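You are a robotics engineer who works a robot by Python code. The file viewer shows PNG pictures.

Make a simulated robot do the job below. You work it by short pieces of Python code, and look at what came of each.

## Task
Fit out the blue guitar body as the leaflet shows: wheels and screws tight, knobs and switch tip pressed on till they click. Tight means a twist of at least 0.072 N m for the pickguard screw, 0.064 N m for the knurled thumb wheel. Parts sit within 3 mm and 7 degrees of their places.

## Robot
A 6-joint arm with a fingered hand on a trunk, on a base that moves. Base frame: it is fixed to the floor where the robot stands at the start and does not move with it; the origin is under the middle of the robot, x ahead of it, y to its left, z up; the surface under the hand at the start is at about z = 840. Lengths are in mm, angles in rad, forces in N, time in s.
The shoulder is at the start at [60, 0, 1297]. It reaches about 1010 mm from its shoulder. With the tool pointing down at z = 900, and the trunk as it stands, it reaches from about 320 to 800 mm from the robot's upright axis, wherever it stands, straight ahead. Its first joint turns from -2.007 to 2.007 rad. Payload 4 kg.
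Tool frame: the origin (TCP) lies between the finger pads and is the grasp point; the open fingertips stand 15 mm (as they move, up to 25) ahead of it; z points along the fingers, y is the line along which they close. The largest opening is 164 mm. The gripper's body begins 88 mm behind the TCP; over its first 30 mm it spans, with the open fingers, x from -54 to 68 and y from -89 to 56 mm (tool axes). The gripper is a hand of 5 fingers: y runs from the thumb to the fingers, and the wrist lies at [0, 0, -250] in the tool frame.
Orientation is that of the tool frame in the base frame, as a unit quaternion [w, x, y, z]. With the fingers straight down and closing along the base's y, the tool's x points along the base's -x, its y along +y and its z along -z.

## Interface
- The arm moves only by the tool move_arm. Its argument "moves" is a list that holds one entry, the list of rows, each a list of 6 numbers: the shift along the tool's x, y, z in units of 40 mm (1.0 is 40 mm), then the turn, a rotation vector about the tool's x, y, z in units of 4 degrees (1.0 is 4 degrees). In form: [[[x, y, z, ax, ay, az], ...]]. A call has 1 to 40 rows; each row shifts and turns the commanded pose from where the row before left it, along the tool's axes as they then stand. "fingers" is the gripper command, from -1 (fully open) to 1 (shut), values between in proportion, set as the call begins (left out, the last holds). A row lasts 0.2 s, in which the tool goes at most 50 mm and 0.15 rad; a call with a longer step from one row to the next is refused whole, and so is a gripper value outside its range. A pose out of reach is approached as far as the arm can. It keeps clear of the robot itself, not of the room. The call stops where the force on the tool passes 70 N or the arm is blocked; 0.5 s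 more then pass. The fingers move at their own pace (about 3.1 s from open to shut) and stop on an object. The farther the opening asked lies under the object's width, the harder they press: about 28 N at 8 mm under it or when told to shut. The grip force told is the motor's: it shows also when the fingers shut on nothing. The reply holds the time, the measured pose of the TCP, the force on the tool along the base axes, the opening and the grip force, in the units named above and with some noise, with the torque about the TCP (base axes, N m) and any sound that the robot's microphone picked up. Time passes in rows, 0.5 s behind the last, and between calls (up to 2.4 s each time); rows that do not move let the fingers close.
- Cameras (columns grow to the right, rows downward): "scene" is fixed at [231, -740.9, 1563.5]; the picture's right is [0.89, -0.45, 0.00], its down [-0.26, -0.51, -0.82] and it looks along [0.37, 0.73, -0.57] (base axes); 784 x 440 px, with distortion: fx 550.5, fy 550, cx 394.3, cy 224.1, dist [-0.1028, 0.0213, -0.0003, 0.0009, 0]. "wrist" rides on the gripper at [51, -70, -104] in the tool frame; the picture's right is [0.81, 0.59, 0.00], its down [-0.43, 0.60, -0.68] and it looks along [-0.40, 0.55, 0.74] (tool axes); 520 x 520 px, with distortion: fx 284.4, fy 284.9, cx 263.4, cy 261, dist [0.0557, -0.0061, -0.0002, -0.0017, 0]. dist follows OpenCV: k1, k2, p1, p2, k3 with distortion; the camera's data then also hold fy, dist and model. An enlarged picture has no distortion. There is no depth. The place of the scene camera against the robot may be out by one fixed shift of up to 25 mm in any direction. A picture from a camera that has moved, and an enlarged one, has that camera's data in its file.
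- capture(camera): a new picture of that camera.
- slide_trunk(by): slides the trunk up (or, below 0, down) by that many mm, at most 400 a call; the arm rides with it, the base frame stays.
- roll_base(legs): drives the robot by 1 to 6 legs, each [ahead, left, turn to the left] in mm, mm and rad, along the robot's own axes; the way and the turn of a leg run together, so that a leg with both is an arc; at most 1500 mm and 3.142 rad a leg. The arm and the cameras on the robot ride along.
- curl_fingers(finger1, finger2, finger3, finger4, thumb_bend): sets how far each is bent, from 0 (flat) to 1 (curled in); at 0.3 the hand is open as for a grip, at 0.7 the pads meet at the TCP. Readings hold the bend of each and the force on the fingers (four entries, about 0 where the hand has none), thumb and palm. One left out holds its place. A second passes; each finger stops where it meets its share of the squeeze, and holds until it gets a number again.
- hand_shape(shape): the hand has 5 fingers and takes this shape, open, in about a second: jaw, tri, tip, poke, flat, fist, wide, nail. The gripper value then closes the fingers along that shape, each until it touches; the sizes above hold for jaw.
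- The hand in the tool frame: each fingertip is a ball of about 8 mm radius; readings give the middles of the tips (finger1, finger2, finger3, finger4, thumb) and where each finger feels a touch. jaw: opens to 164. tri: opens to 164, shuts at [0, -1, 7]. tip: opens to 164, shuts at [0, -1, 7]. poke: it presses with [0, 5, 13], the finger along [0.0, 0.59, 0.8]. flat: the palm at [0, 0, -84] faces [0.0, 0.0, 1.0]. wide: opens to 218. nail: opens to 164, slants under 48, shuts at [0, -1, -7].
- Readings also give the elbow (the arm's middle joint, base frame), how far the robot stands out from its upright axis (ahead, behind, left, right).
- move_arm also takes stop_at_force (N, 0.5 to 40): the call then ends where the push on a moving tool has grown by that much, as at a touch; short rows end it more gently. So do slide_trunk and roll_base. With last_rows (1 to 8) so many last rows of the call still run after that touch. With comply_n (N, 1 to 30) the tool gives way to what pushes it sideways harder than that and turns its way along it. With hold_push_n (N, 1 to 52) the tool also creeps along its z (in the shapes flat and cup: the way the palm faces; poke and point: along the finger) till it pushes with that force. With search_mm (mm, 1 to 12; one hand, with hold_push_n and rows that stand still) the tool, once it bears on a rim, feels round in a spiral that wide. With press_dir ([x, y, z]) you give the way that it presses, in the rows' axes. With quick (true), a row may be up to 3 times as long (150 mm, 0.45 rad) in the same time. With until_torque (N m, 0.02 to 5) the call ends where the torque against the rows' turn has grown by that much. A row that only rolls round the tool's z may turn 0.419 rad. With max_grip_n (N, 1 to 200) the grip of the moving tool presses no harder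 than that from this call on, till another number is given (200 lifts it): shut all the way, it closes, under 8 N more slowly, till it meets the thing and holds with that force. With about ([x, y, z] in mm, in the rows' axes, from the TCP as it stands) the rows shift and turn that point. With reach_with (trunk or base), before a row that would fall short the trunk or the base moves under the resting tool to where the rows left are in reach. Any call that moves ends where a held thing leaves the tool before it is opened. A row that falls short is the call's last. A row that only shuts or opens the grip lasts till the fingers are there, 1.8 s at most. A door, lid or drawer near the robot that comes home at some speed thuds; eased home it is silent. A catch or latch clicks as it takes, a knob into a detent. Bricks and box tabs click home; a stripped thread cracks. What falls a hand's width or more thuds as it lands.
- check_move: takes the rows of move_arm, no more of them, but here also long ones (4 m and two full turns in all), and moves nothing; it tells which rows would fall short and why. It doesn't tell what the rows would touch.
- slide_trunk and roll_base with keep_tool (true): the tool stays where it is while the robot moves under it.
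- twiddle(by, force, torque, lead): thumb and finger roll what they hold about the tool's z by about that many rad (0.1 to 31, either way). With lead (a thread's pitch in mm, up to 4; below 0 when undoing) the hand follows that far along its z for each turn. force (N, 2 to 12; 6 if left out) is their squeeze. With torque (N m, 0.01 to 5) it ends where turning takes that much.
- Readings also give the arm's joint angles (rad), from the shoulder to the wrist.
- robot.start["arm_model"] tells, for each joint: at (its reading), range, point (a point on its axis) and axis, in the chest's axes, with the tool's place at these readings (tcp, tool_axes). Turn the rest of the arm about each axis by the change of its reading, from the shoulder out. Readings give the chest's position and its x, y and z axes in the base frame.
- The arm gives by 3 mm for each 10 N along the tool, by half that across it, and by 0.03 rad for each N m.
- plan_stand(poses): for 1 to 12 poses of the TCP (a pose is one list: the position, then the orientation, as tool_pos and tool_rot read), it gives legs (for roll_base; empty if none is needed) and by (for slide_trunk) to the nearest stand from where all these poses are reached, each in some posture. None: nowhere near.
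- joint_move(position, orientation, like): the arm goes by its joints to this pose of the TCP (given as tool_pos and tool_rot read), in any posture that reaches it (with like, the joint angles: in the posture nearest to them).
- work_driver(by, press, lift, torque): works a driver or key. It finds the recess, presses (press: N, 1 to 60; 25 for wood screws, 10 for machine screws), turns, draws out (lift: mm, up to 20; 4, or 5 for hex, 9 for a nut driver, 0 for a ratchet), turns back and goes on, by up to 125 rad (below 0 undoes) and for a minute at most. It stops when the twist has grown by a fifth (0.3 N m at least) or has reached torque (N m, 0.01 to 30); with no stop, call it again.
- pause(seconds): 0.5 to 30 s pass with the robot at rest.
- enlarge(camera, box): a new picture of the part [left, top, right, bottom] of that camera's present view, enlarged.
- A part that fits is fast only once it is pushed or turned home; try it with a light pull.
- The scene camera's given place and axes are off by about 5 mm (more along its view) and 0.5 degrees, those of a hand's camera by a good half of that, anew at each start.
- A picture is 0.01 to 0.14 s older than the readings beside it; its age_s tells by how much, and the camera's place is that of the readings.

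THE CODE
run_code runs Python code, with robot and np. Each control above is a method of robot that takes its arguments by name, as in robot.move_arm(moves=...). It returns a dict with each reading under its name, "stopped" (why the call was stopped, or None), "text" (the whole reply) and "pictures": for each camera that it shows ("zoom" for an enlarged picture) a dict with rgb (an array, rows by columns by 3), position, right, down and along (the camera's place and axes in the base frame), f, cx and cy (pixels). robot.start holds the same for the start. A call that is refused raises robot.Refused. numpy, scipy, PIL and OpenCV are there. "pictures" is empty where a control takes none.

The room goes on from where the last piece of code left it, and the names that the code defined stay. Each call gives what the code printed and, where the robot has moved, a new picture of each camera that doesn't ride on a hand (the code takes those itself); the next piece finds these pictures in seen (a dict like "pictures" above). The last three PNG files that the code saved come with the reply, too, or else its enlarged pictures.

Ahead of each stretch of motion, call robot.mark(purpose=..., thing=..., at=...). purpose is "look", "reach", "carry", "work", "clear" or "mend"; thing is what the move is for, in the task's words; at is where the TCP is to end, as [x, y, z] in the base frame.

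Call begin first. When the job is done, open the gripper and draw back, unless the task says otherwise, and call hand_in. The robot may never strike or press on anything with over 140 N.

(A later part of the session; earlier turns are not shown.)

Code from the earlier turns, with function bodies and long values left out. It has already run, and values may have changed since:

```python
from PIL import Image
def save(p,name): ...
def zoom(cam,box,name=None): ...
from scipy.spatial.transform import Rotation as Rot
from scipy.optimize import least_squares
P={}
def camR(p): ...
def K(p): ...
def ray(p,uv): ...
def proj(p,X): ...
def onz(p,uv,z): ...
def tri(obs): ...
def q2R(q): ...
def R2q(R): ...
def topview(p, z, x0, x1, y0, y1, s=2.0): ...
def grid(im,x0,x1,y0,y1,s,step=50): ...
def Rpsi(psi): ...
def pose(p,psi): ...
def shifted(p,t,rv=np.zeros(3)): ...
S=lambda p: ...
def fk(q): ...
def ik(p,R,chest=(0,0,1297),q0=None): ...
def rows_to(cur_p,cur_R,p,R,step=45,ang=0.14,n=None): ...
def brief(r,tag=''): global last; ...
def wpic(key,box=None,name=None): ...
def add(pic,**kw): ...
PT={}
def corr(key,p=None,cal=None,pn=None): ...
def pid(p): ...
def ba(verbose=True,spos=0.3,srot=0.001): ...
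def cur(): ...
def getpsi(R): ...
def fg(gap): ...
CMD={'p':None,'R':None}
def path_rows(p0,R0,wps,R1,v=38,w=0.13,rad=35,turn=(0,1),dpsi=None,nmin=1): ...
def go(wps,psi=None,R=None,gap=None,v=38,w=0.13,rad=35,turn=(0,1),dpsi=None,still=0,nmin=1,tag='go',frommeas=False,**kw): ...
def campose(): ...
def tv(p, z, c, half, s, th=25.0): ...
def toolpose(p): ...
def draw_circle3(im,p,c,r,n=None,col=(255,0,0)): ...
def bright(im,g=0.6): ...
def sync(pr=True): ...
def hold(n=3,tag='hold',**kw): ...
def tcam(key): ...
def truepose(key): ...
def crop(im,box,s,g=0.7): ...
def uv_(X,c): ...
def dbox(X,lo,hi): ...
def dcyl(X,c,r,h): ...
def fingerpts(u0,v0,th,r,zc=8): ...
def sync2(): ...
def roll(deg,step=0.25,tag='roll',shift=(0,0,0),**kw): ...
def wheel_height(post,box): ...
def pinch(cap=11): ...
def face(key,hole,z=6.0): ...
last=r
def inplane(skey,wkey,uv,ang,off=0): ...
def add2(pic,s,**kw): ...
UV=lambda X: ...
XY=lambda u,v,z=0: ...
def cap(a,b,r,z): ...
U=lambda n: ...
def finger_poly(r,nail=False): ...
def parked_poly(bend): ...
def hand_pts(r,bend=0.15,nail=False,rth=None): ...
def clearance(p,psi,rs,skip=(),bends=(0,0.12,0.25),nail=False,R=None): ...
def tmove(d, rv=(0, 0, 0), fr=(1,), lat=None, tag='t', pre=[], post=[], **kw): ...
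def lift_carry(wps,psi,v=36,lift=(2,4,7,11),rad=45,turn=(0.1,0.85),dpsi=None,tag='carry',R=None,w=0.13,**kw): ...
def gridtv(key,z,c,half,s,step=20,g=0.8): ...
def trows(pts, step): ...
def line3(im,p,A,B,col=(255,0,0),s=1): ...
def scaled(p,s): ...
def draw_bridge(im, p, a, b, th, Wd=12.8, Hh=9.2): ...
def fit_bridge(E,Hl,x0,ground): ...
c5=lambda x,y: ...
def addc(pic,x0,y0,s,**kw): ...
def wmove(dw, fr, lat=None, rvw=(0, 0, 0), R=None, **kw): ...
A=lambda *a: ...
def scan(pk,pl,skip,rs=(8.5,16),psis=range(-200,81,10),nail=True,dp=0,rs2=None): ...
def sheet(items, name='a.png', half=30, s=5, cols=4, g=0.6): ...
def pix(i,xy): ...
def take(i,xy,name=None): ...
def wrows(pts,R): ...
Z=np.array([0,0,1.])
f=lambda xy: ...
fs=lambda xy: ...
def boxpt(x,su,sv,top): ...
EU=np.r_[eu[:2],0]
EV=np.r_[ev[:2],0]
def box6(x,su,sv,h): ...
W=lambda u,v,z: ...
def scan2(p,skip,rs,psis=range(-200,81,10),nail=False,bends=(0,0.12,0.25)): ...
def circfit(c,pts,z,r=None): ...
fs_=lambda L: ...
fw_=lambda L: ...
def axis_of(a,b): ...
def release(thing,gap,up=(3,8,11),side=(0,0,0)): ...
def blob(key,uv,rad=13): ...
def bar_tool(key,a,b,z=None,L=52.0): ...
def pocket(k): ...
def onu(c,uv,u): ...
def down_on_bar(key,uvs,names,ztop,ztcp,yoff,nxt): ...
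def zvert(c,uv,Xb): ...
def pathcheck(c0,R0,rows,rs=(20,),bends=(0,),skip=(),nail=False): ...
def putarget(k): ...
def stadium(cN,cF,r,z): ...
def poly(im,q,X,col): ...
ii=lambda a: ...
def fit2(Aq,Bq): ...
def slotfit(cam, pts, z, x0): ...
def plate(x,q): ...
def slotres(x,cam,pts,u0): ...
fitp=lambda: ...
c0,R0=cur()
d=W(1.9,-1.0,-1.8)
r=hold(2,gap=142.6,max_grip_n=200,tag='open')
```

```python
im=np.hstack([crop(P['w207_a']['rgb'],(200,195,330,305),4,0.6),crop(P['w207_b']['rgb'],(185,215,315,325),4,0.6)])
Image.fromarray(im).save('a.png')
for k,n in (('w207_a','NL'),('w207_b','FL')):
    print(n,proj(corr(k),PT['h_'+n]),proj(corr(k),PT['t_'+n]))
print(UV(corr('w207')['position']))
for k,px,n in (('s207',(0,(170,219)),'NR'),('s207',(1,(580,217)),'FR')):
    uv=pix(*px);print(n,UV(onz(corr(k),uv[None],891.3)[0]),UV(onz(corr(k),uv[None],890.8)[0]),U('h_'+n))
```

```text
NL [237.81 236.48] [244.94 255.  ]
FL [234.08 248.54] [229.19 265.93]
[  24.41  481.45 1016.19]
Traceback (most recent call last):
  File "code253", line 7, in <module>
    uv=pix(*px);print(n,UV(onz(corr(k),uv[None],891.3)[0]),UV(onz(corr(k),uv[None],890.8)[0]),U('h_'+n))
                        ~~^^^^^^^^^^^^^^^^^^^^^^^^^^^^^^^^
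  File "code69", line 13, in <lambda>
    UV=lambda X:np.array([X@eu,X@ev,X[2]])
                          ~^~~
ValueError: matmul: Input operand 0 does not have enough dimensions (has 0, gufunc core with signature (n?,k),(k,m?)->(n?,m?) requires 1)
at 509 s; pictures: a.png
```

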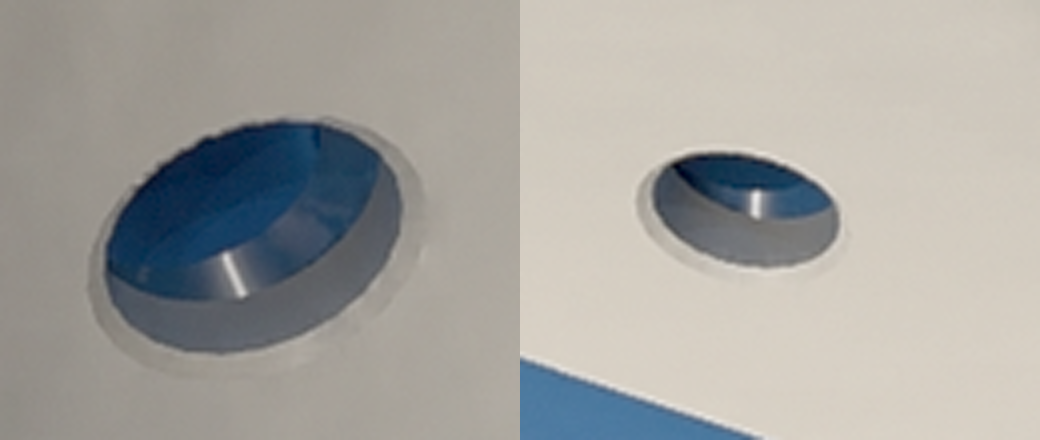

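```python
for k,px,n in (('s207',(0,(170,219)),'NR'),('s207',(1,(580,217)),'FR')):
    uv=pix(*px);print(n,UV(onz(corr(k),uv,891.3)),UV(onz(corr(k),uv,890.6)),U('h_'+n))
f=lambda pts,o,ox=0:[((np.array(p)-[ox,0]+0.5)/4-0.5+o) for p in pts]
c=corr('w207_a');o=np.array([200,195])
top=f([(107,270),(120,320),(170,347),(220,353),(300,335),(370,285),(401,215),(385,160),(330,127),(270,122),(190,145),(130,200)],o)
bot=f([(110,272),(150,294),(200,301),(245,297),(300,275),(350,232),(375,190),(381,160)],o)
ch=f([(150,262),(190,260),(222,252),(270,225),(305,185),(319,150)],o)
for z in (891.3,890.8):print('top',z,circfit(c,top,z))
print('bot',circfit(c,bot,888.8))
for z in(888,887.5,887):print('ch',z,circfit(c,ch,z))
c=corr('w207_b');o=np.array([185,215])
top=f([(654,195),(668,230),(710,257),(765,268),(815,255),(840,222),(825,188),(780,162),(725,152),(675,163)],o,520)
bot=f([(673,165),(690,192),(720,210),(757,220),(800,219),(833,205)],o,520)
for z in (891.3,890.8):print('top',z,circfit(c,top,z))
print('bot',circfit(c,bot,888.8))
print(U('h_NL'),U('h_FL'))
```

```text
NR [-66.3  435.69 891.3 ] [-65.56 436.27 890.6 ] [-66.54 436.78 888.54]
FR [  2.77 614.18 891.3 ] [  3.59 614.95 890.6 ] [  2.94 615.42 888.45]
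top 891.3 [122.45 486.44   2.96   0.03]
top 890.8 [122.85 486.46   2.97   0.04]
bot [122.91 486.44   2.97   0.02]
ch 888 [122.46 486.98   2.57   0.01]
ch 887.5 [122.85 487.     2.58   0.01]
ch 887 [123.23 487.02   2.59   0.01]
top 891.3 [126.83 617.07   2.92   0.06]
top 890.8 [127.24 617.61   2.93   0.06]
bot [127.44 617.94   2.76   0.03]
[121.71 487.68 888.52] [125.88 618.27 888.48]
at 509 s; pictures: none, as the robot has not moved
```

```python
P['s209']=zoom('scene',(630,135,720,230),'a.png')
P['s210']=zoom('scene',(480,140,660,300),'b.png')
P['s211']=zoom('scene',(520,145,600,245),'c.png')
print(P['s209']['rgb'].shape)
```

```text
(443, 784, 3)
at 509 s; pictures: a.png, b.png, c.png
```

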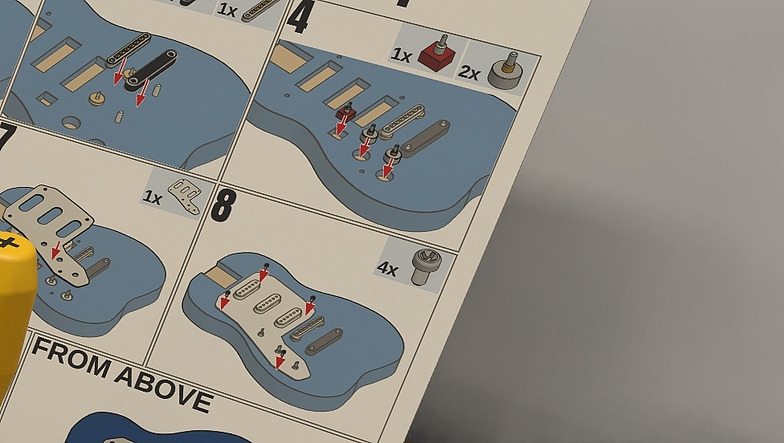

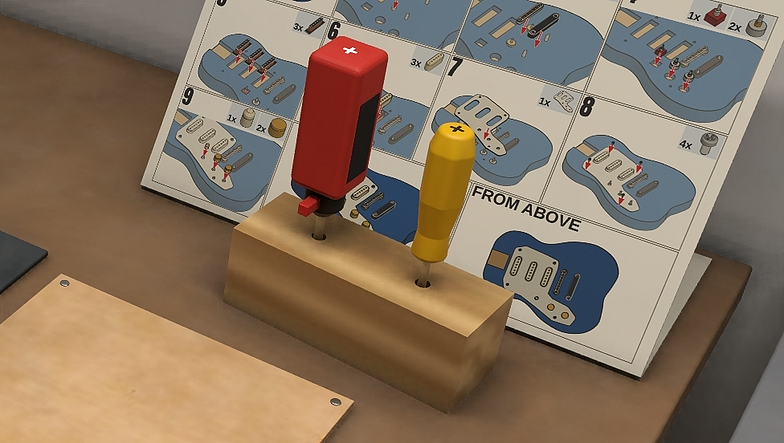

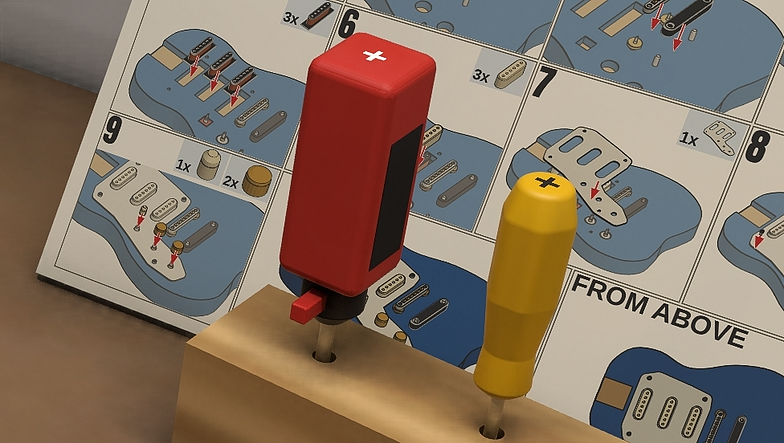

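```python
am=robot.start['arm_model']
rng=np.array(am['range']);Rj=Rpsi(-154.9)
poses={'drv':XY(-426.3,800.7,976),'drvup':XY(-426.3,800.7,1060),'sc1':XY(-279.5,419.8,985),'sc1u':XY(-279.5,419.8,1040),'sc4':XY(-381.2,419.8,985),'NR':XY(-66.5,436.8,1005),'NRu':XY(-66.5,436.8,1050),'FL':XY(125.9,618.3,1005),'NL':XY(121.8,487.6,1005),'potB':XY(-94.5,455.8,905),'knobB':XY(-323.7,478.3,860),'tip':XY(-370.7,455.8,860)}
for bx,by,cz in[(130,-70,1297),(130,-70,1260),(145,-70,1297),(145,-70,1250),(130,-110,1297),(145,-110,1297),(120,-60,1297),(145,-110,1340)]:
    out=[]
    for n,p in poses.items():
        q,e=ik(p,Rj,(bx,by,cz));m=np.minimum(q-rng[:,0],rng[:,1]-q);m[2]=9
        out.append('%s:%d/%.2f%s'%(n,m.argmin()+1,m.min(),'!' if e>0.5 else ''))
    print(bx,by,cz,' '.join(out))
def quat(R): x,y,z,w=Rot.from_matrix(R).as_quat();return [float(w),float(x),float(y),float(z)]
r=robot.plan_stand(poses=[[float(a) for a in p]+quat(Rj) for n,p in list(poses.items())[:9]]);print(r['text'])
c=corr('s201')
for px in[(481,208),(661,275),(697,236),(469,395),(558,286),(452,238)]: print(px,UV(onz(c,np.array(px,float),840)))
```

```text
130 -70 1297 drv:6/0.34 drvup:6/0.24 sc1:4/0.07 sc1u:4/0.05 sc4:4/0.23 NR:4/0.04 NRu:4/0.03 FL:6/0.72 NL:4/0.44 potB:4/0.16 knobB:4/0.40 tip:4/0.42
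130 -70 1260 drv:6/0.30 drvup:6/0.18 sc1:4/0.05 sc1u:4/0.05 sc4:4/0.22 NR:4/0.03 NRu:4/0.04 FL:6/0.65 NL:4/0.43 potB:4/0.12 knobB:4/0.35 tip:4/0.37
145 -70 1297 drv:6/0.40 drvup:6/0.29 sc1:4/0.02 sc1u:4/0.00 sc4:4/0.19 NR:4/0.01 NRu:4/0.00 FL:6/0.73 NL:4/0.42 potB:4/0.13 knobB:4/0.36 tip:4/0.37
145 -70 1250 drv:6/0.34 drvup:6/0.21 sc1:4/0.00 sc1u:4/0.01 sc4:4/0.17 NR:4/0.00 NRu:4/0.01 FL:6/0.65 NL:4/0.41 potB:4/0.08 knobB:4/0.30 tip:4/0.31
130 -110 1297 drv:6/0.33 drvup:6/0.23 sc1:4/0.07 sc1u:4/0.05 sc4:4/0.20 NR:4/0.12 NRu:4/0.11 FL:6/0.66 NL:4/0.56 potB:4/0.23 knobB:4/0.40 tip:4/0.40
145 -110 1297 drv:6/0.39 drvup:6/0.28 sc1:4/0.03 sc1u:4/0.01 sc4:4/0.16 NR:4/0.09 NRu:4/0.08 FL:6/0.67 NL:4/0.54 potB:4/0.20 knobB:4/0.36 tip:4/0.36
120 -60 1297 drv:6/0.30 drvup:6/0.20 sc1:4/0.09 sc1u:4/0.08 sc4:4/0.27 NR:4/0.05 NRu:4/0.04 FL:6/0.72 NL:4/0.43 potB:4/0.17 knobB:4/0.43 tip:4/0.45
145 -110 1340 drv:6/0.43 drvup:6/0.34 sc1:4/0.06 sc1u:4/0.02 sc4:4/0.19 NR:4/0.11 NRu:4/0.09 FL:6/0.74 NL:4/0.56 potB:4/0.25 knobB:4/0.42 tip:4/0.42
legs: [[75.0, -75.0, 0.0], [0.0, 0.0, 0.262]]
by: 0.0
(481, 208) [-237.79  871.96  840.  ]
(661, 275) [-655.77  884.05  840.  ]
(697, 236) [-680.72 1074.49  840.  ]
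(469, 395) [-504.82  397.02  840.  ]
(558, 286) [-502.43  724.01  840.  ]
(452, 238) [-250.8   729.37  840.  ]
at 509 s; pictures: scene
```

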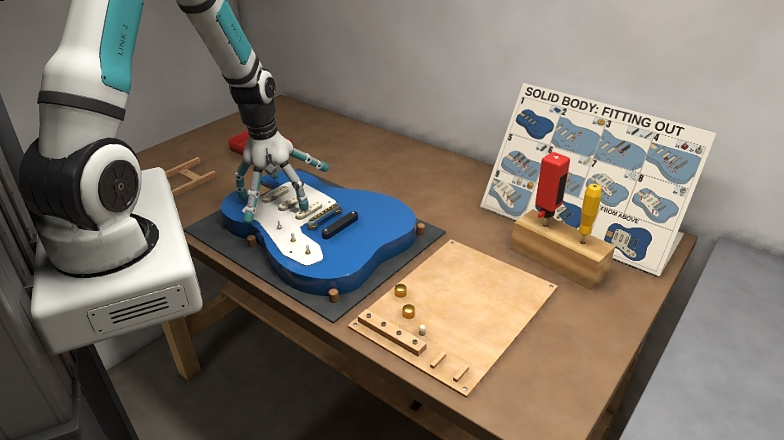

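```python
poses['drvabove']=XY(-426.3,800.7,1110)
def trystand(bx,by,cz,ps,R=Rj):
    sh=np.array(last['chest position'])-[bx,by,cz]
    r=robot.plan_stand(poses=[[float(a) for a in p+sh]+quat(R) for p in ps]);return r['text'].replace('\n',' ')
for bx,by,cz in[(120,-95,1297),(115,-95,1297),(120,-95,1330),(125,-105,1297)]:
    out=[]
    for n,p in poses.items():
        q,e=ik(p,Rj,(bx,by,cz));m=np.minimum(q-rng[:,0],rng[:,1]-q);m[2]=9
        out.append('%s:%d/%.2f%s'%(n,m.argmin()+1,m.min(),'!' if e>0.5 else ''))
    print(bx,by,cz,' '.join(out));print('   ',trystand(bx,by,cz,list(poses.values())[:9]+[poses['drvabove']]),trystand(bx,by,cz,list(poses.values())[9:12]))
print(ik(poses['drv'],Rj,(120,-95,1297)),ik(poses['NR'],Rj,(120,-95,1297)),ik(poses['NL'],Rj,(120,-95,1297)))
for r_ in (28,35,46,55): print(r_,np.round(finger_poly(r_,False),1).tolist())
def jaw_pts(r):
    out={}
    for nm,ang in(('f1',108),('f2',36),('f3',-36),('f4',-108),('th',180)):
        pl=finger_poly(r,False);q=np.vstack([np.linspace(pl[i],pl[i+1],9) for i in range(3)]);a=np.radians(ang)
        out[nm]=(np.c_[q[:,0]*np.sin(a),q[:,0]*np.cos(a),q[:,1]],np.r_[np.full(18,12),np.linspace(11,9,9)])
    return out
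for r_ in (46,55):
  for nm,(X,rad) in jaw_pts(r_).items():
    Wp=X@Rj.T+poses['drv'];d=np.hypot(np.maximum(0,np.linalg.norm(Wp[:,:2]-XY(-510.6,792.3,0)[:2],axis=1)-17),np.maximum(0,Wp[:,2]-1030))-rad
    print(r_,nm,round(d.min(),1),'max v',round((Wp@EV+rad).max()),end='; ')
```

```text
120 -95 1297 drv:6/0.29 drvup:6/0.19 sc1:4/0.10 sc1u:4/0.08 sc4:4/0.24 NR:4/0.11 NRu:4/0.10 FL:6/0.67 NL:4/0.53 potB:4/0.22 knobB:4/0.43 tip:4/0.43 drvabove:6/0.11
    legs: [[75.0, 0.0, 0.0]] by: 200.0 legs: [] by: 0.0
115 -95 1297 drv:6/0.27 drvup:6/0.17 sc1:4/0.11 sc1u:4/0.09 sc4:4/0.26 NR:4/0.12 NRu:4/0.11 FL:6/0.66 NL:4/0.53 potB:4/0.24 knobB:4/0.44 tip:4/0.45 drvabove:6/0.09
    legs: [[75.0, 0.0, 0.0]] by: 200.0 legs: [] by: 0.0
120 -95 1330 drv:6/0.32 drvup:6/0.24 sc1:4/0.12 sc1u:4/0.09 sc4:4/0.26 NR:4/0.13 NRu:4/0.11 FL:6/0.72 NL:4/0.54 potB:4/0.27 knobB:4/0.48 tip:4/0.48 drvabove:6/0.17
    legs: [[150.0, 0.0, 0.0], [0.0, 0.0, -0.262]] by: 200.0 legs: [] by: 0.0
125 -105 1297 drv:6/0.31 drvup:6/0.21 sc1:4/0.08 sc1u:4/0.07 sc4:4/0.22 NR:4/0.12 NRu:4/0.11 FL:6/0.66 NL:4/0.55 potB:4/0.23 knobB:4/0.41 tip:4/0.42 drvabove:6/0.13
    legs: [[75.0, 0.0, 0.0]] by: 200.0 legs: [] by: 0.0
(array([-0.07,  1.26, -0.  ,  0.76, -0.  ,  1.12,  1.2 ]), np.float64(1.7053025658242404e-13)) (array([-0.73,  0.33, -0.  ,  2.45,  0.  ,  0.36,  1.86]), np.float64(3.410605131648481e-13)) (array([-1.1 ,  0.55,  0.  ,  2.04,  0.  ,  0.55,  2.23]), np.float64(4.547473508864641e-13))
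28 [[46.0, -88.0], [62.0, -42.7], [42.3, -13.8], [28.0, 6.5]]
35 [[46.0, -88.0], [66.2, -44.5], [49.3, -13.8], [35.0, 6.5]]
46 [[46.0, -88.0], [71.1, -47.1], [60.3, -13.8], [46.0, 6.5]]
55 [[46.0, -88.0], [73.4, -48.6], [69.3, -13.8], [55.0, 6.5]]
46 f1 85.5 max v 880; 46 f2 27.3 max v 854; 46 f3 13.8 max v 786; 46 f4 78.7 max v 769; 46 th 104.6 max v 813; 55 f1 88.4 max v 882; 55 f2 27.7 max v 856; 55 f3 13.8 max v 786; 55 f4 82.0 max v 769; 55 th 106.6 max v 813;
at 509 s; pictures: scene
```

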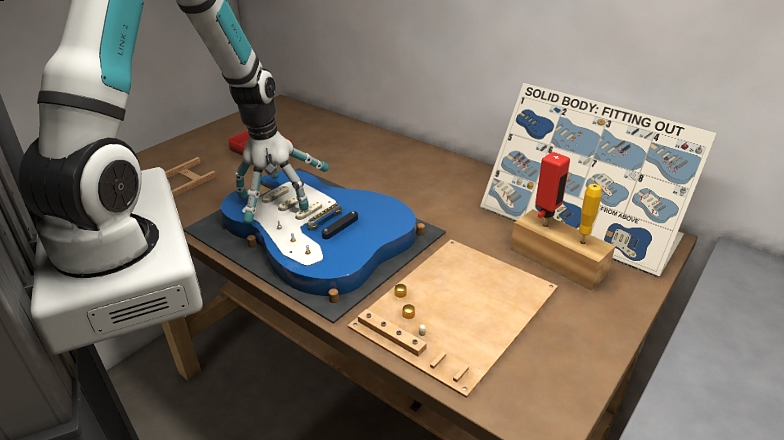

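```python
def okstand(bx,by,cz,p,R=Rj): 
    t=trystand(bx,by,cz,[p],R);return t.startswith('legs: [] by: 0.0')
for st in[(120,-95,1297),(135,-100,1297),(145,-100,1297),(135,-100,1350),(145,-100,1350),(145,-100,1400)]:
    print(st,[n for n,p in poses.items() if not okstand(*st,p)])
```

```text
(120, -95, 1297) ['drv', 'drvup', 'drvabove']
(135, -100, 1297) ['drv', 'drvup', 'drvabove']
(145, -100, 1297) ['drv', 'drvup', 'drvabove']
(135, -100, 1350) ['drv', 'drvup', 'drvabove']
(145, -100, 1350) ['drv', 'drvup', 'drvabove']
(145, -100, 1400) ['drv', 'drvup', 'drvabove']
at 509 s; pictures: scene
```

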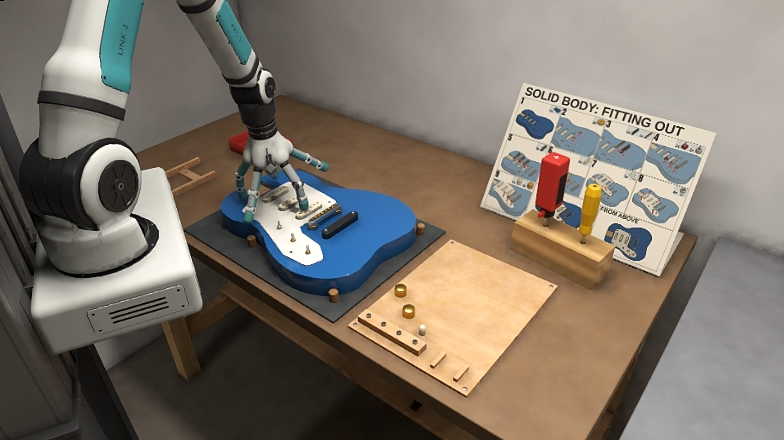

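```python
def chk(bx,by,cz,ps,R=Rj):
    sh=np.array(last['chest position'])-[bx,by,cz];p0,R0=cur();rows=[]
    for p in ps:
        q=p+sh;rv=Rot.from_matrix(R0.T@R).as_rotvec()
        if np.linalg.norm(rv)>2: # go the way of falling psi in two rows
            Rm=Rpsi(-65);qm=(p0+q)/2
            rows.append([float(a) for a in np.r_[R0.T@(qm-p0)/40,np.degrees(Rot.from_matrix(R0.T@Rm).as_rotvec())/4]]);p0,R0=qm,Rm;rv=Rot.from_matrix(R0.T@R).as_rotvec()
        rows.append([float(a) for a in np.r_[R0.T@(q-p0)/40,np.degrees(rv)/4]]);p0,R0=q,R
    return robot.check_move(moves=[rows])['text']
for st in[(120,-95,1297),(135,-100,1297),(145,-100,1297),(160,-100,1297)]:
    print(st,trystand(*st,[poses['drv']]),'|',chk(*st,[poses['drvabove'],poses['drv'],poses['drvup'],poses['sc1u'],poses['NRu'],poses['NR']]))
```

```text
(120, -95, 1297) legs: [[150.0, 0.0, 0.0]] by: 0.0 | every row is in reach
fingertips at the last pose, as now bent (base frame): [[459.0, 287.0, 919.0], [443.0, 169.0, 903.0], [360.0, 130.0, 904.0], [256.0, 192.0, 921.0], [340.0, 280.0, 904.0]]
(135, -100, 1297) legs: [[150.0, 0.0, 0.0]] by: 0.0 | every row is in reach
fingertips at the last pose, as now bent (base frame): [[444.0, 292.0, 919.0], [428.0, 174.0, 903.0], [345.0, 135.0, 904.0], [241.0, 197.0, 921.0], [325.0, 285.0, 904.0]]
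(145, -100, 1297) legs: [[150.0, 0.0, 0.0]] by: 0.0 | would fall short: row 6 (row 6: joint 3 at its end (1 is at the shoulder); short by 203.0 mm and 0.0 rad; another posture of the arm reaches the last pose; with reach_with the robot looks for a place from which the rows are in reach)
fingertips at the last pose, as now bent (base frame): [[434.0, 292.0, 919.0], [418.0, 174.0, 903.0], [335.0, 135.0, 904.0], [231.0, 197.0, 921.0], [315.0, 285.0, 904.0]]
(160, -100, 1297) legs: [[75.0, 0.0, 0.0]] by: 0.0 | would fall short: row 5, 6, 7 (row 5: joint 3 at its end (1 is at the shoulder); short by 14.0 mm and 0.0 rad; another posture of the arm reaches the last pose; with reach_with the robot looks for a place from which the rows are in reach)
fingertips at the last pose, as now bent (base frame): [[419.0, 292.0, 919.0], [403.0, 174.0, 903.0], [320.0, 135.0, 904.0], [216.0, 197.0, 921.0], [300.0, 285.0, 904.0]]
at 509 s; pictures: scene
```

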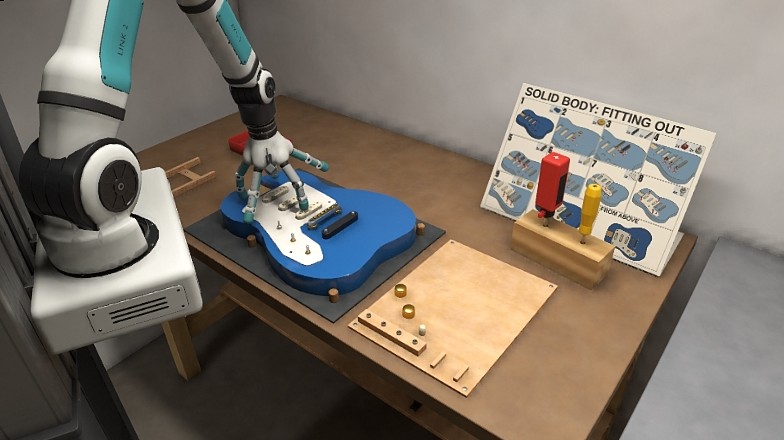

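```python
c0,R0=cur()
robot.mark(purpose='clear',thing='pickguard',at=[float(a) for a in c0+[0,0,100]])
r=brief(robot.slide_trunk(by=100),'trunk');CMD['p']=None
wpic('w212')
robot.mark(purpose='reach',thing='electric driver',at=[905.9,-46.4,978.])
r=brief(robot.roll_base(legs=[[49.5,-83.5,0]]),'base');print(r['robot x, y, heading'],r['chest position'])
wpic('w213',name='a.png')
P['s213']=zoom('scene',(235,180,365,253),'b.png')
```

```text
trunk t 510.9 pos [455.5, 314.5, 1019.4] psi 25.0 zaxis [0.094, 0.039, -0.995] F [0.7, 0.7, 0.6] T [0.05, 0.0, -0.03] gap 141.7 grip 0.1 ff [0.1, 0.0, 0.0, 0.0, 0.1, 0.0] stopped None
base t 512.5 pos [505.4, 229.2, 1019.2] psi 25.0 zaxis [0.093, 0.041, -0.995] F [-0.7, -0.5, -0.3] T [0.02, -0.01, 0.01] gap 141.7 grip 0.1 ff [0.0, 0.1, 0.0, 0.0, 0.0, 0.0] stopped None
[118.0, -97.7, 0.005] [121.6, -95.9, 1302.2]
at 512 s; pictures: scene, a.png, b.png
```

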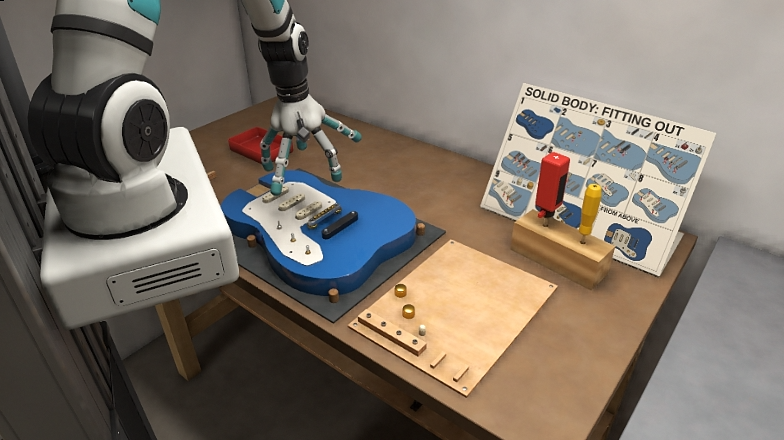

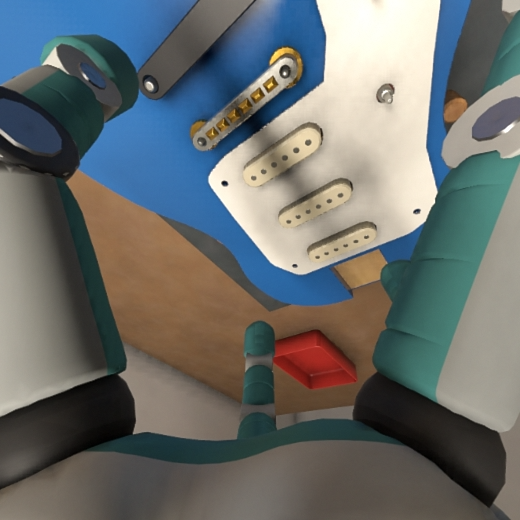

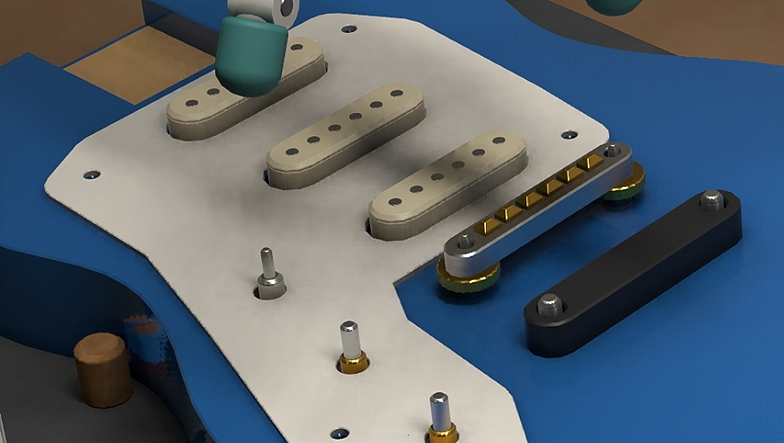

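```python
wpic('w213_a',(180,60,440,320))
print([n for n in PT])
PT['t_NL']=XY(122.6,486.5,891.0);PT['t_FL']=XY(126.8,617.4,891.0);PT['t_FR']=XY(3.3,614.7,891);PT['t_NR']=XY(-65.9,436.0,891)
sheet([('w213_a','t_NL'),('w213_a','t_FL'),('w213_a','t_FR'),('s213','t_NL'),('s213','t_FL'),('s213','t_FR'),('s213','t_NR')],'a.png',half=20,s=6,g=0.7)
Image.fromarray(crop(P['s211']['rgb'],(260,20,460,380),3,0.7)).save('b.png')
```

```text
['brF', 'brN', 'h_FR', 'nNE', 'nNW', 'nSE', 'nSW', 'postF', 'sc1', 'sc2', 'sc3', 'sc4', 'studF', 'studN', 'tlF', 'tlN', 'wh1', 'wh2', 'pot1T', 'pot2T', 'swT', 'tipT', 'colF', 'colN', 'held1', 'k3FL', 'k3FR', 'postN', 'held2', 'whF0', 'wh1b', 'held3', 'held4', 'whN0', 'h_NR', 'k3NL', 'potA', 'c1a', 'c1b', 'c2a', 'c2b', 'c3a', 'c3b', 'p1a', 'p1b', 'p2a', 'p2b', 'p3a', 'p3b', 'p3c1', 'p3c2', 'p3c3', 'swc1', 'swc2', 'swc3', 'h_FL', 'k1FL', 'k1FR', 'k2FL', 'k2FR', 'k2NL', 'k2NR', 'potB', 'swFL', 'swFR', 'swNL', 'swNR', 'h_NL', 'hbF', 'hbN', 'nkNI', 'nkNO', 'ubF', 'ubN', 'cbF', 'cbN', 'k3NR', 'wF', 'wN', 'thN', 'thN2', 'lsA', 'lsB', 'lsC', 'lsD', 'swT2', 'bxNR', 'swT3', 'swT4', 'bpNL', 'bpNR', 'poN', 'bp2NL', 'bp2NR', 'po2N', 'k1NL', 'k1NR', 'bp3FR', 'po3N', 'plAN', 'plAF', 'plBN', 'plBF', 'plCN', 'plCF', 'cv1F', 'cv1N', 'd2a', 'd2b', 'cv2N', 'd3a', 'd3b', 'cv3F', 'cv3N', 'pAT', 'gFL', 'gNL', 'cBN', 'cBF', 'cCN', 'cCF', 'cAN', 'cAF', 'cB2', 't_FR', 't_NR', 't_FL', 't_NL']
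0 w213_a t_NL cross at [122, 123]
1 w213_a t_FL cross at [364, 122]
2 w213_a t_FR cross at [600, 120]
3 s213 t_NL cross at [845, 123]
4 s213 t_FL cross at [121, 363]
5 s213 t_FR cross at [365, 365]
6 s213 t_NR cross at [600, 425]
at 512 s; pictures: a.png, b.png
```

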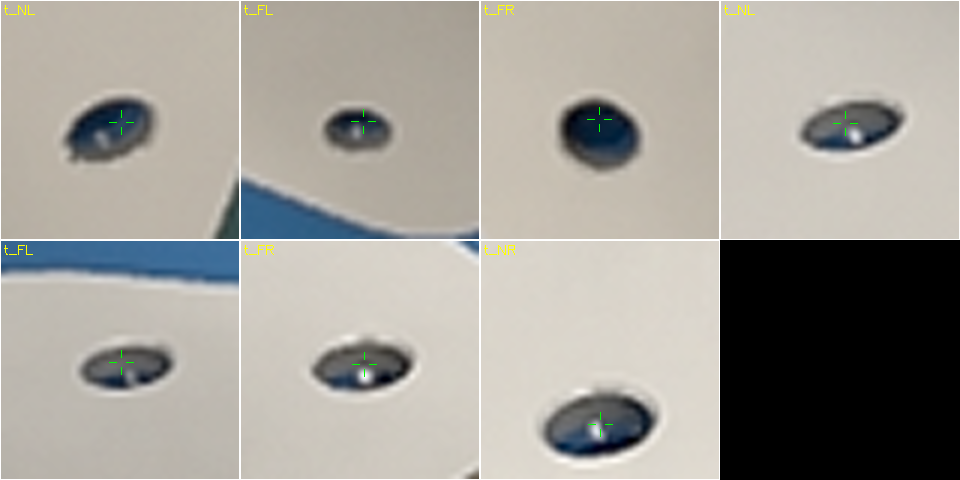

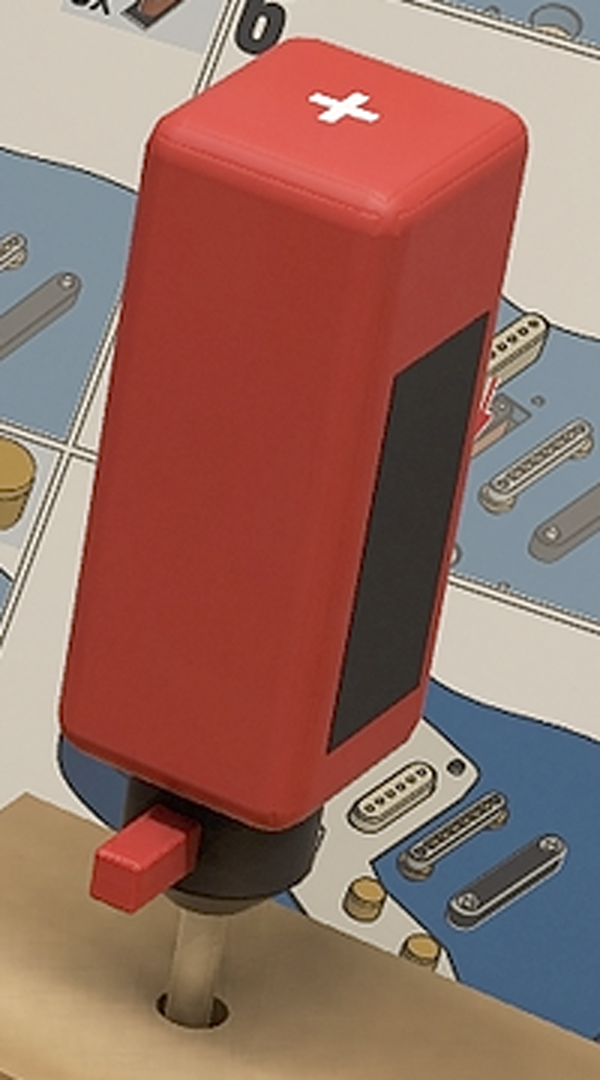

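```python
c=corr('s211');f=lambda p:(np.array(p,float)+0.5)/3-0.5+[260,20]
hole=onz(c,f((193,1008)),909.1);print('hole',UV(hole))
zt=zvert(c,f((343,107)),hole);print('top',zt,UV(onz(c,f((343,107)),zt)))
# black pad corners on the right face, silhouette edges, corners of the bar
def dm(x,q): # x: u,v,yaw,lean_u,lean_v
    return XY(x[0],x[1],909.1)+Rot.from_rotvec(np.radians(x[3]*EV-x[4]*EU)).apply(Rot.from_euler('z',x[2],degrees=True).apply(q[0]*EU+q[1]*EV+q[2]*Z))
def res(y):
    x=[UV(hole)[0],UV(hole)[1],y[0],y[1],y[2]];a,hb,z0,z1,zt=y[3:8]
    o=[proj(c,dm(x,(-a,-hb,z1)))-f((395,378)),proj(c,dm(x,(-a,hb,z1)))-f((487,313)),proj(c,dm(x,(-a,-hb,z0)))-f((329,752)),proj(c,dm(x,(-a,hb,z0)))-f((419,687)),proj(c,dm(x,(0,0,zt)))-f((343,107))]
    return np.r_[np.concatenate(o),y[1]/2,y[2]/2]
s=least_squares(res,[0,0,0,21,15,50,120,150]);print(s.x,np.abs(s.fun).max())
x=[UV(hole)[0],UV(hole)[1],*s.x[:3]]
for nm,p in (('bar tip TL',(93,858)),('bar tip TR',(135,872)),('bar BL',(91,897)),('bar BR',(131,912))):
    print(nm,UV(onu(c,f(p),UV(hole)[0]+(4 if 'L' in nm else -4))))
print('body bottom',zvert(c,f((285,830)),dm(x,(-19,-19,0))),'nose bottom',zvert(c,f((203,905)),hole))
```

```text
hole [-426.01  801.76  909.1 ]
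top 1064.411577650862 [-424.04  801.03 1064.41]
[ -6.11  -0.67   0.38  21.    12.57  61.69 124.82 155.49] 0.3372513173775105
bar tip TL [-422.01  761.03  956.41]
bar tip TR [-430.01  757.58  959.01]
bar BL [-422.01  762.85  948.54]
bar BR [-430.01  758.76  951.34]
body bottom 959.4889636500936 nose bottom 927.9725694277321
at 512 s; pictures: none, as the robot has not moved
```

```python
PT['dtop']=dm(x,(0,0,s.x[7]));PT['dhole']=hole.copy();print(UV(PT['dtop']))
psd=-161.0;Rd=Rpsi(psd)
tgt=np.r_[PT['dtop'][:2],1108.]
robot.mark(purpose='reach',thing='electric driver',at=[float(a) for a in np.r_[tgt[:2],981]])
r=brief(robot.hand_shape(shape='jaw'),'shape')
CMD['p']=None;sync2()
r=go([[730,75,1112],tgt],R=Rd,dpsi=psd-getpsi(CMD['R']),gap=84,v=38,w=0.14,rad=80,turn=(0,0.95),tag='over driver')
print(r['fingertips'])
wpic('w214',name='a.png')
P['s214']=zoom('scene',(490,90,650,250),'b.png')
```

```text
[-424.18  800.72 1064.58]
shape t 513.4 pos [504.6, 230.0, 1020.3] psi 25.0 zaxis [0.093, 0.041, -0.995] F [-0.4, 0.6, 0.6] T [0.0, 0.01, -0.01] gap 164.0 grip 0.1 ff [0.0, 0.0, 0.0, 0.0, 0.1, 0.0] stopped None
over driver t 519.2 pos [905.2, -44.8, 1107.6] psi -161.0 zaxis [-0.002, -0.0, -1.0] F [-0.8, 0.1, 0.3] T [0.0, 0.02, 0.01] gap 84.4 grip 0.0 ff [0.0, 0.0, 0.0, 0.1, 0.0, 0.1] stopped None
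    > joints allow a turn about the tool's z of: [1.571, -4.189]
    err [ 0.16 -0.35 -0.4 ]
[[46.5, -15.4, 6.2], [29.2, 39.7, 6.0], [-28.8, 39.6, 5.9], [-47.5, -14.7, 5.5], [0.4, -51.1, 5.4]]
at 519 s; pictures: scene, a.png, b.png
```

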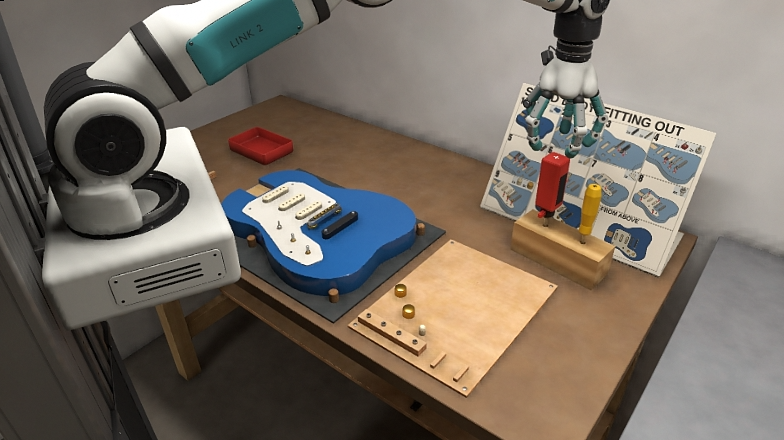

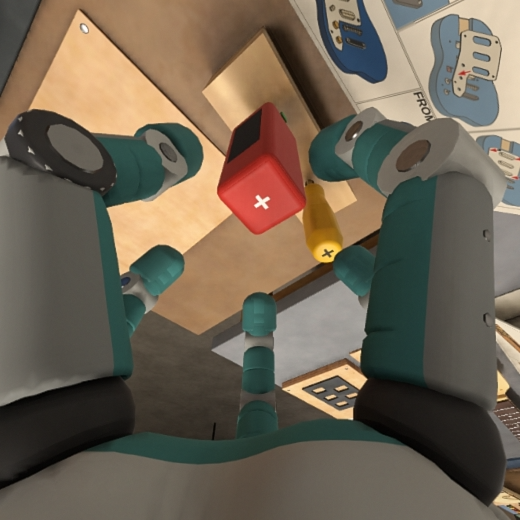

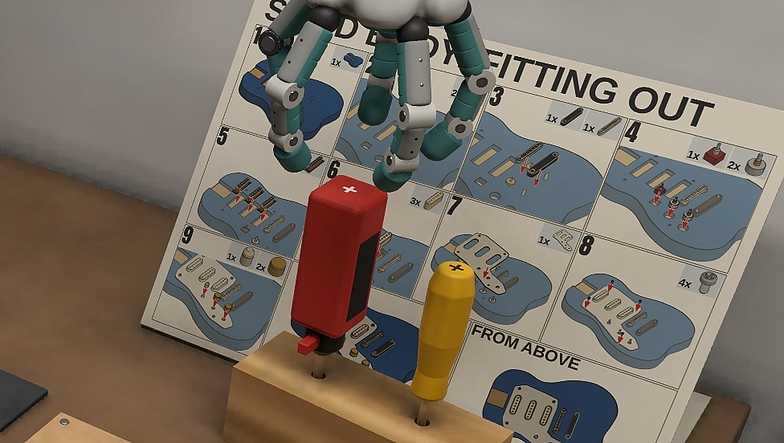

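```python
wpic('w214_a',(195,90,345,240),'a.png')
wpic('w214_b',(255,90,315,150),'b.png')
sheet([('w214_a','dtop'),('s211','dtop')],'c.png',half=40,s=5,g=0.9)
```

```text
0 w214_a dtop cross at [203, 200]
1 s211 dtop cross at [602, 204]
at 519 s; pictures: a.png, b.png, c.png
```

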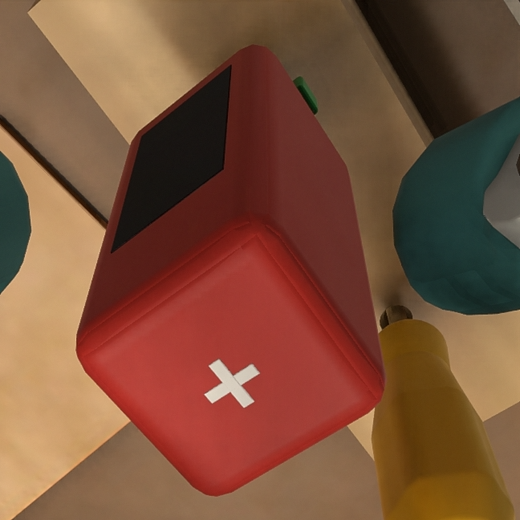

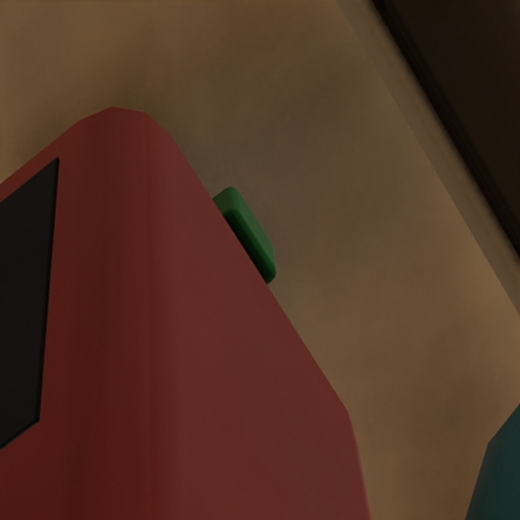

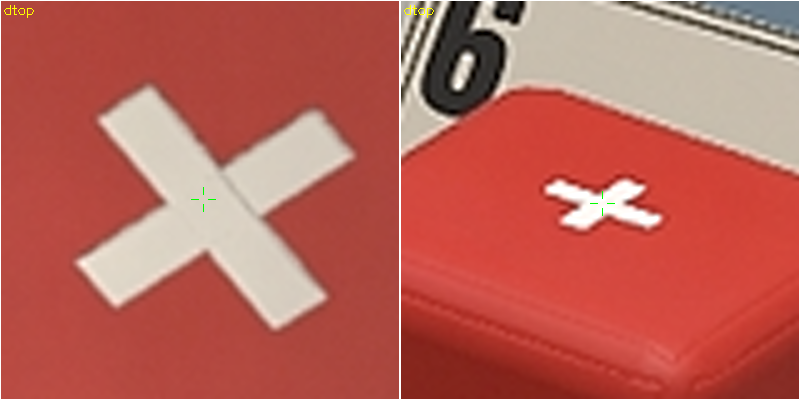

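```python
uvw=pix(0,(214,208));uvs=pix(1,(603,204))
X,e=tri([(corr('w214_a'),uvw),(corr('s211'),uvs)])[:2];print(UV(X),e);PT['dtop']=X
tp,tR=truepose('w214_a');print('true TCP',UV(tp),'top in tool',tR.T@(X-tp))
t=tcam('w214_a');zt_=(tR.T@(X-tp))[2]
ends=[pix(0,p) for p in((124,101),(302,313),(96,284),(335,133))]
E=onz(t,np.array(ends),zt_);print(E,np.degrees(np.arctan2(*(E[1]-E[0])[[0,1]])),np.degrees(np.arctan2(*(E[3]-E[2])[[1,0]])))
# far silhouette edges of the top, about 2 mm under the top face
for p in[(100,392),(180,478),(240,487),(360,420),(90,335),(235,222),(285,228),(378,360)]: print(p,onz(t,np.array(p,float),zt_+2))
```

```text
[-424.44  800.74 1064.65] [0.19 0.19]
true TCP [-422.65  799.8  1106.91] top in tool [ 1.23  1.63 42.26]
[[ 1.28 -3.18 42.26]
 [ 1.34  6.86 42.26]
 [-3.68  1.84 42.26]
 [ 6.25  1.87 42.26]] 0.3224192552862441 0.1940908802321479
(100, 392) [-18.72  -9.05  44.26]
(180, 478) [-18.81  13.25  44.26]
(240, 487) [-11.06  21.35  44.26]
(360, 420) [14.52 21.85 44.26]
(90, 335) [-12.92 -18.11  44.26]
(235, 222) [ 17.46 -19.35  44.26]
(285, 228) [ 23.07 -14.15  44.26]
(378, 360) [23.07 13.52 44.26]
at 519 s; pictures: none, as the robot has not moved
```

```python
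c0,R0=CMD['p'].copy(),CMD['R']
tg=c0+R0@np.array([1.3,1.9,122.0])
robot.mark(purpose='reach',thing='electric driver',at=[float(a) for a in tg-[0,0,3]])
r=go([c0+R0@np.array([1.3,1.9,20.0]),tg],gap=72,v=24,rad=20,tag='down')
print(r['fingertips'])
wpic('w215',name='a.png')
P['s215']=zoom('scene',(490,120,650,260),'b.png')
tp,tR=truepose('w215');print('true TCP',UV(tp),'top in tool',tR.T@(PT['dtop']-tp),'hole in tool',tR.T@(PT['dhole']-tp))
```

```text
down t 521.4 pos [908.6, -46.2, 987.0] psi -161.0 zaxis [-0.002, -0.0, -1.0] F [0.0, -0.2, 0.0] T [0.0, 0.0, -0.03] gap 72.4 grip 0.1 ff [0.0, 0.0, 0.1, 0.0, 0.0, 0.1] stopped None
    > joints allow a turn about the tool's z of: [1.571, -4.189]
    err [ 1.71 -0.37  1.  ]
[[41.3, -12.2, 5.3], [24.5, 34.9, 6.6], [-25.2, 35.2, 6.2], [-40.6, -12.6, 6.6], [-0.8, -43.4, 6.2]]
true TCP [-425.19  802.69  984.79] top in tool [ -2.19  -0.57 -79.85] hole in tool [-0.67  0.93 75.69]
at 521 s; pictures: scene, a.png, b.png
```

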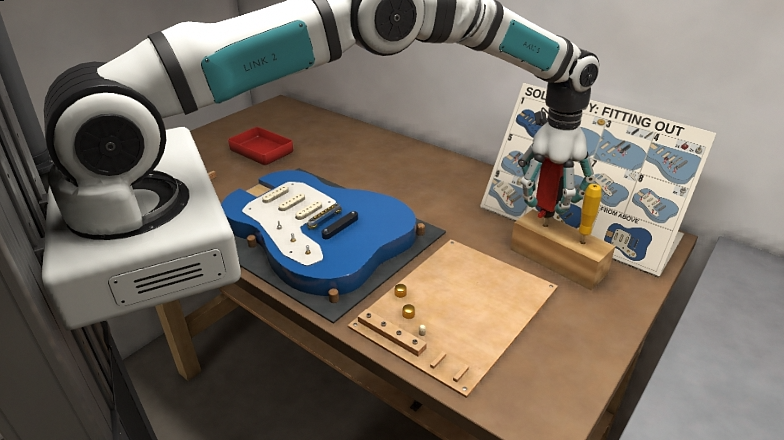

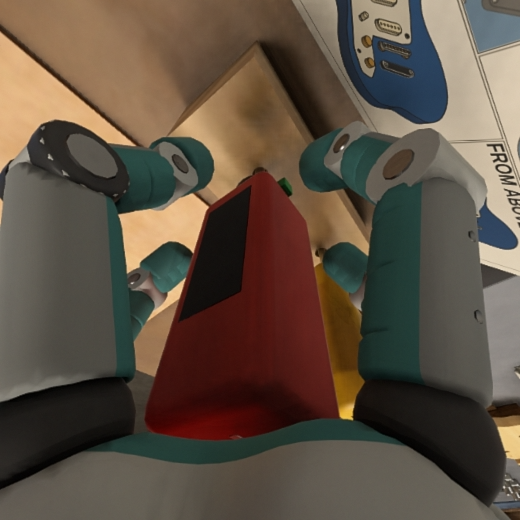

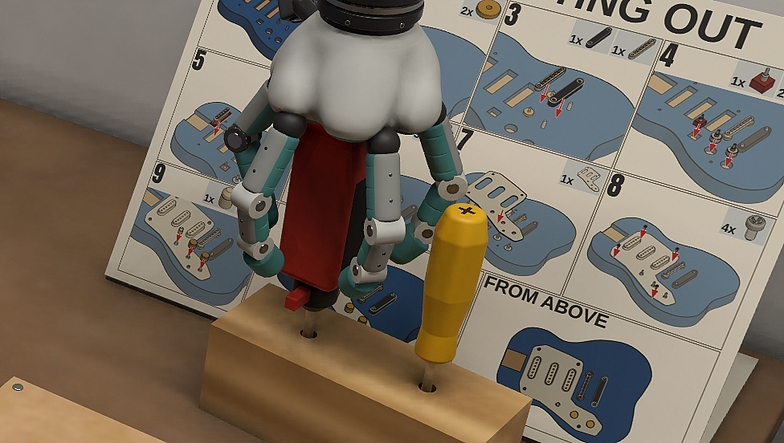

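```python
r=tmove((-1.6,-0.2,6.0),fr=(0.35,0.2,0.15,0.1,0.1,0.1),lat=(0.7,0.3),stop_at_force=2.0,tag='palm')
wpic('w216',name='a.png')
tp,tR=truepose('w216');print('true TCP',UV(tp),'top in tool',tR.T@(PT['dtop']-tp),'hole in tool',tR.T@(PT['dhole']-tp))
```

```text
palm t 523.5 pos [906.3, -45.7, 980.4] psi -160.9 zaxis [-0.002, -0.0, -1.0] F [0.8, 0.0, -0.6] T [-0.01, 0.0, 0.01] gap 72.4 grip 0.0 ff [0.0, 0.1, 0.1, 0.1, 0.0, 0.0] stopped None
    > joints allow a turn about the tool's z of: [1.571, -4.189]
true TCP [-424.27  800.26  978.5 ] top in tool [  0.41   0.06 -86.15] hole in tool [ 1.74  1.61 69.4 ]
at 524 s; pictures: scene, a.png
```

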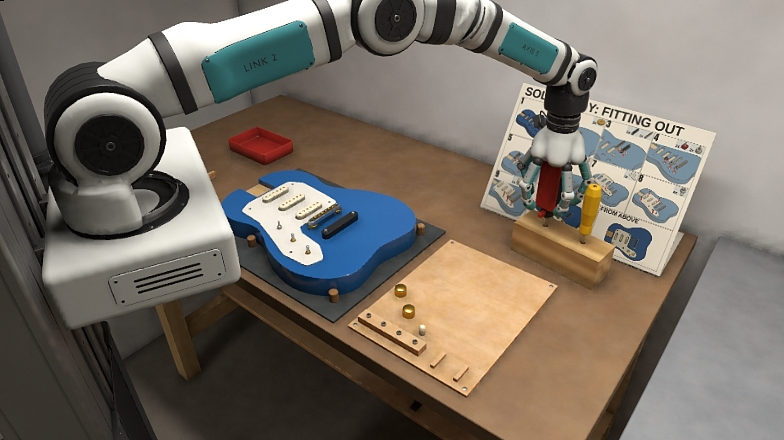

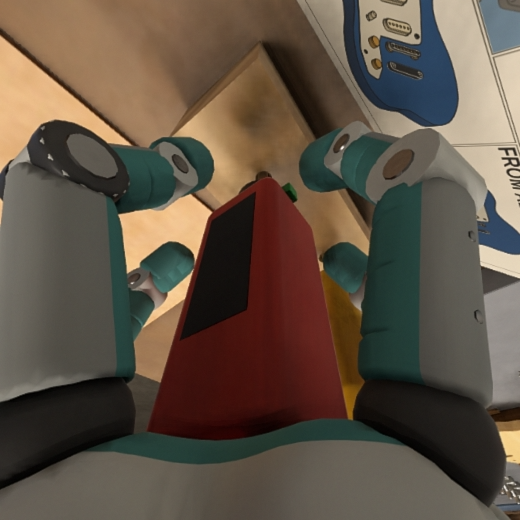

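```python
wpic('w216_a',(160,160,350,350),'a.png')
P['s216']=zoom('scene',(510,150,590,240),'b.png')
```

```text
at 524 s; pictures: a.png, b.png
```

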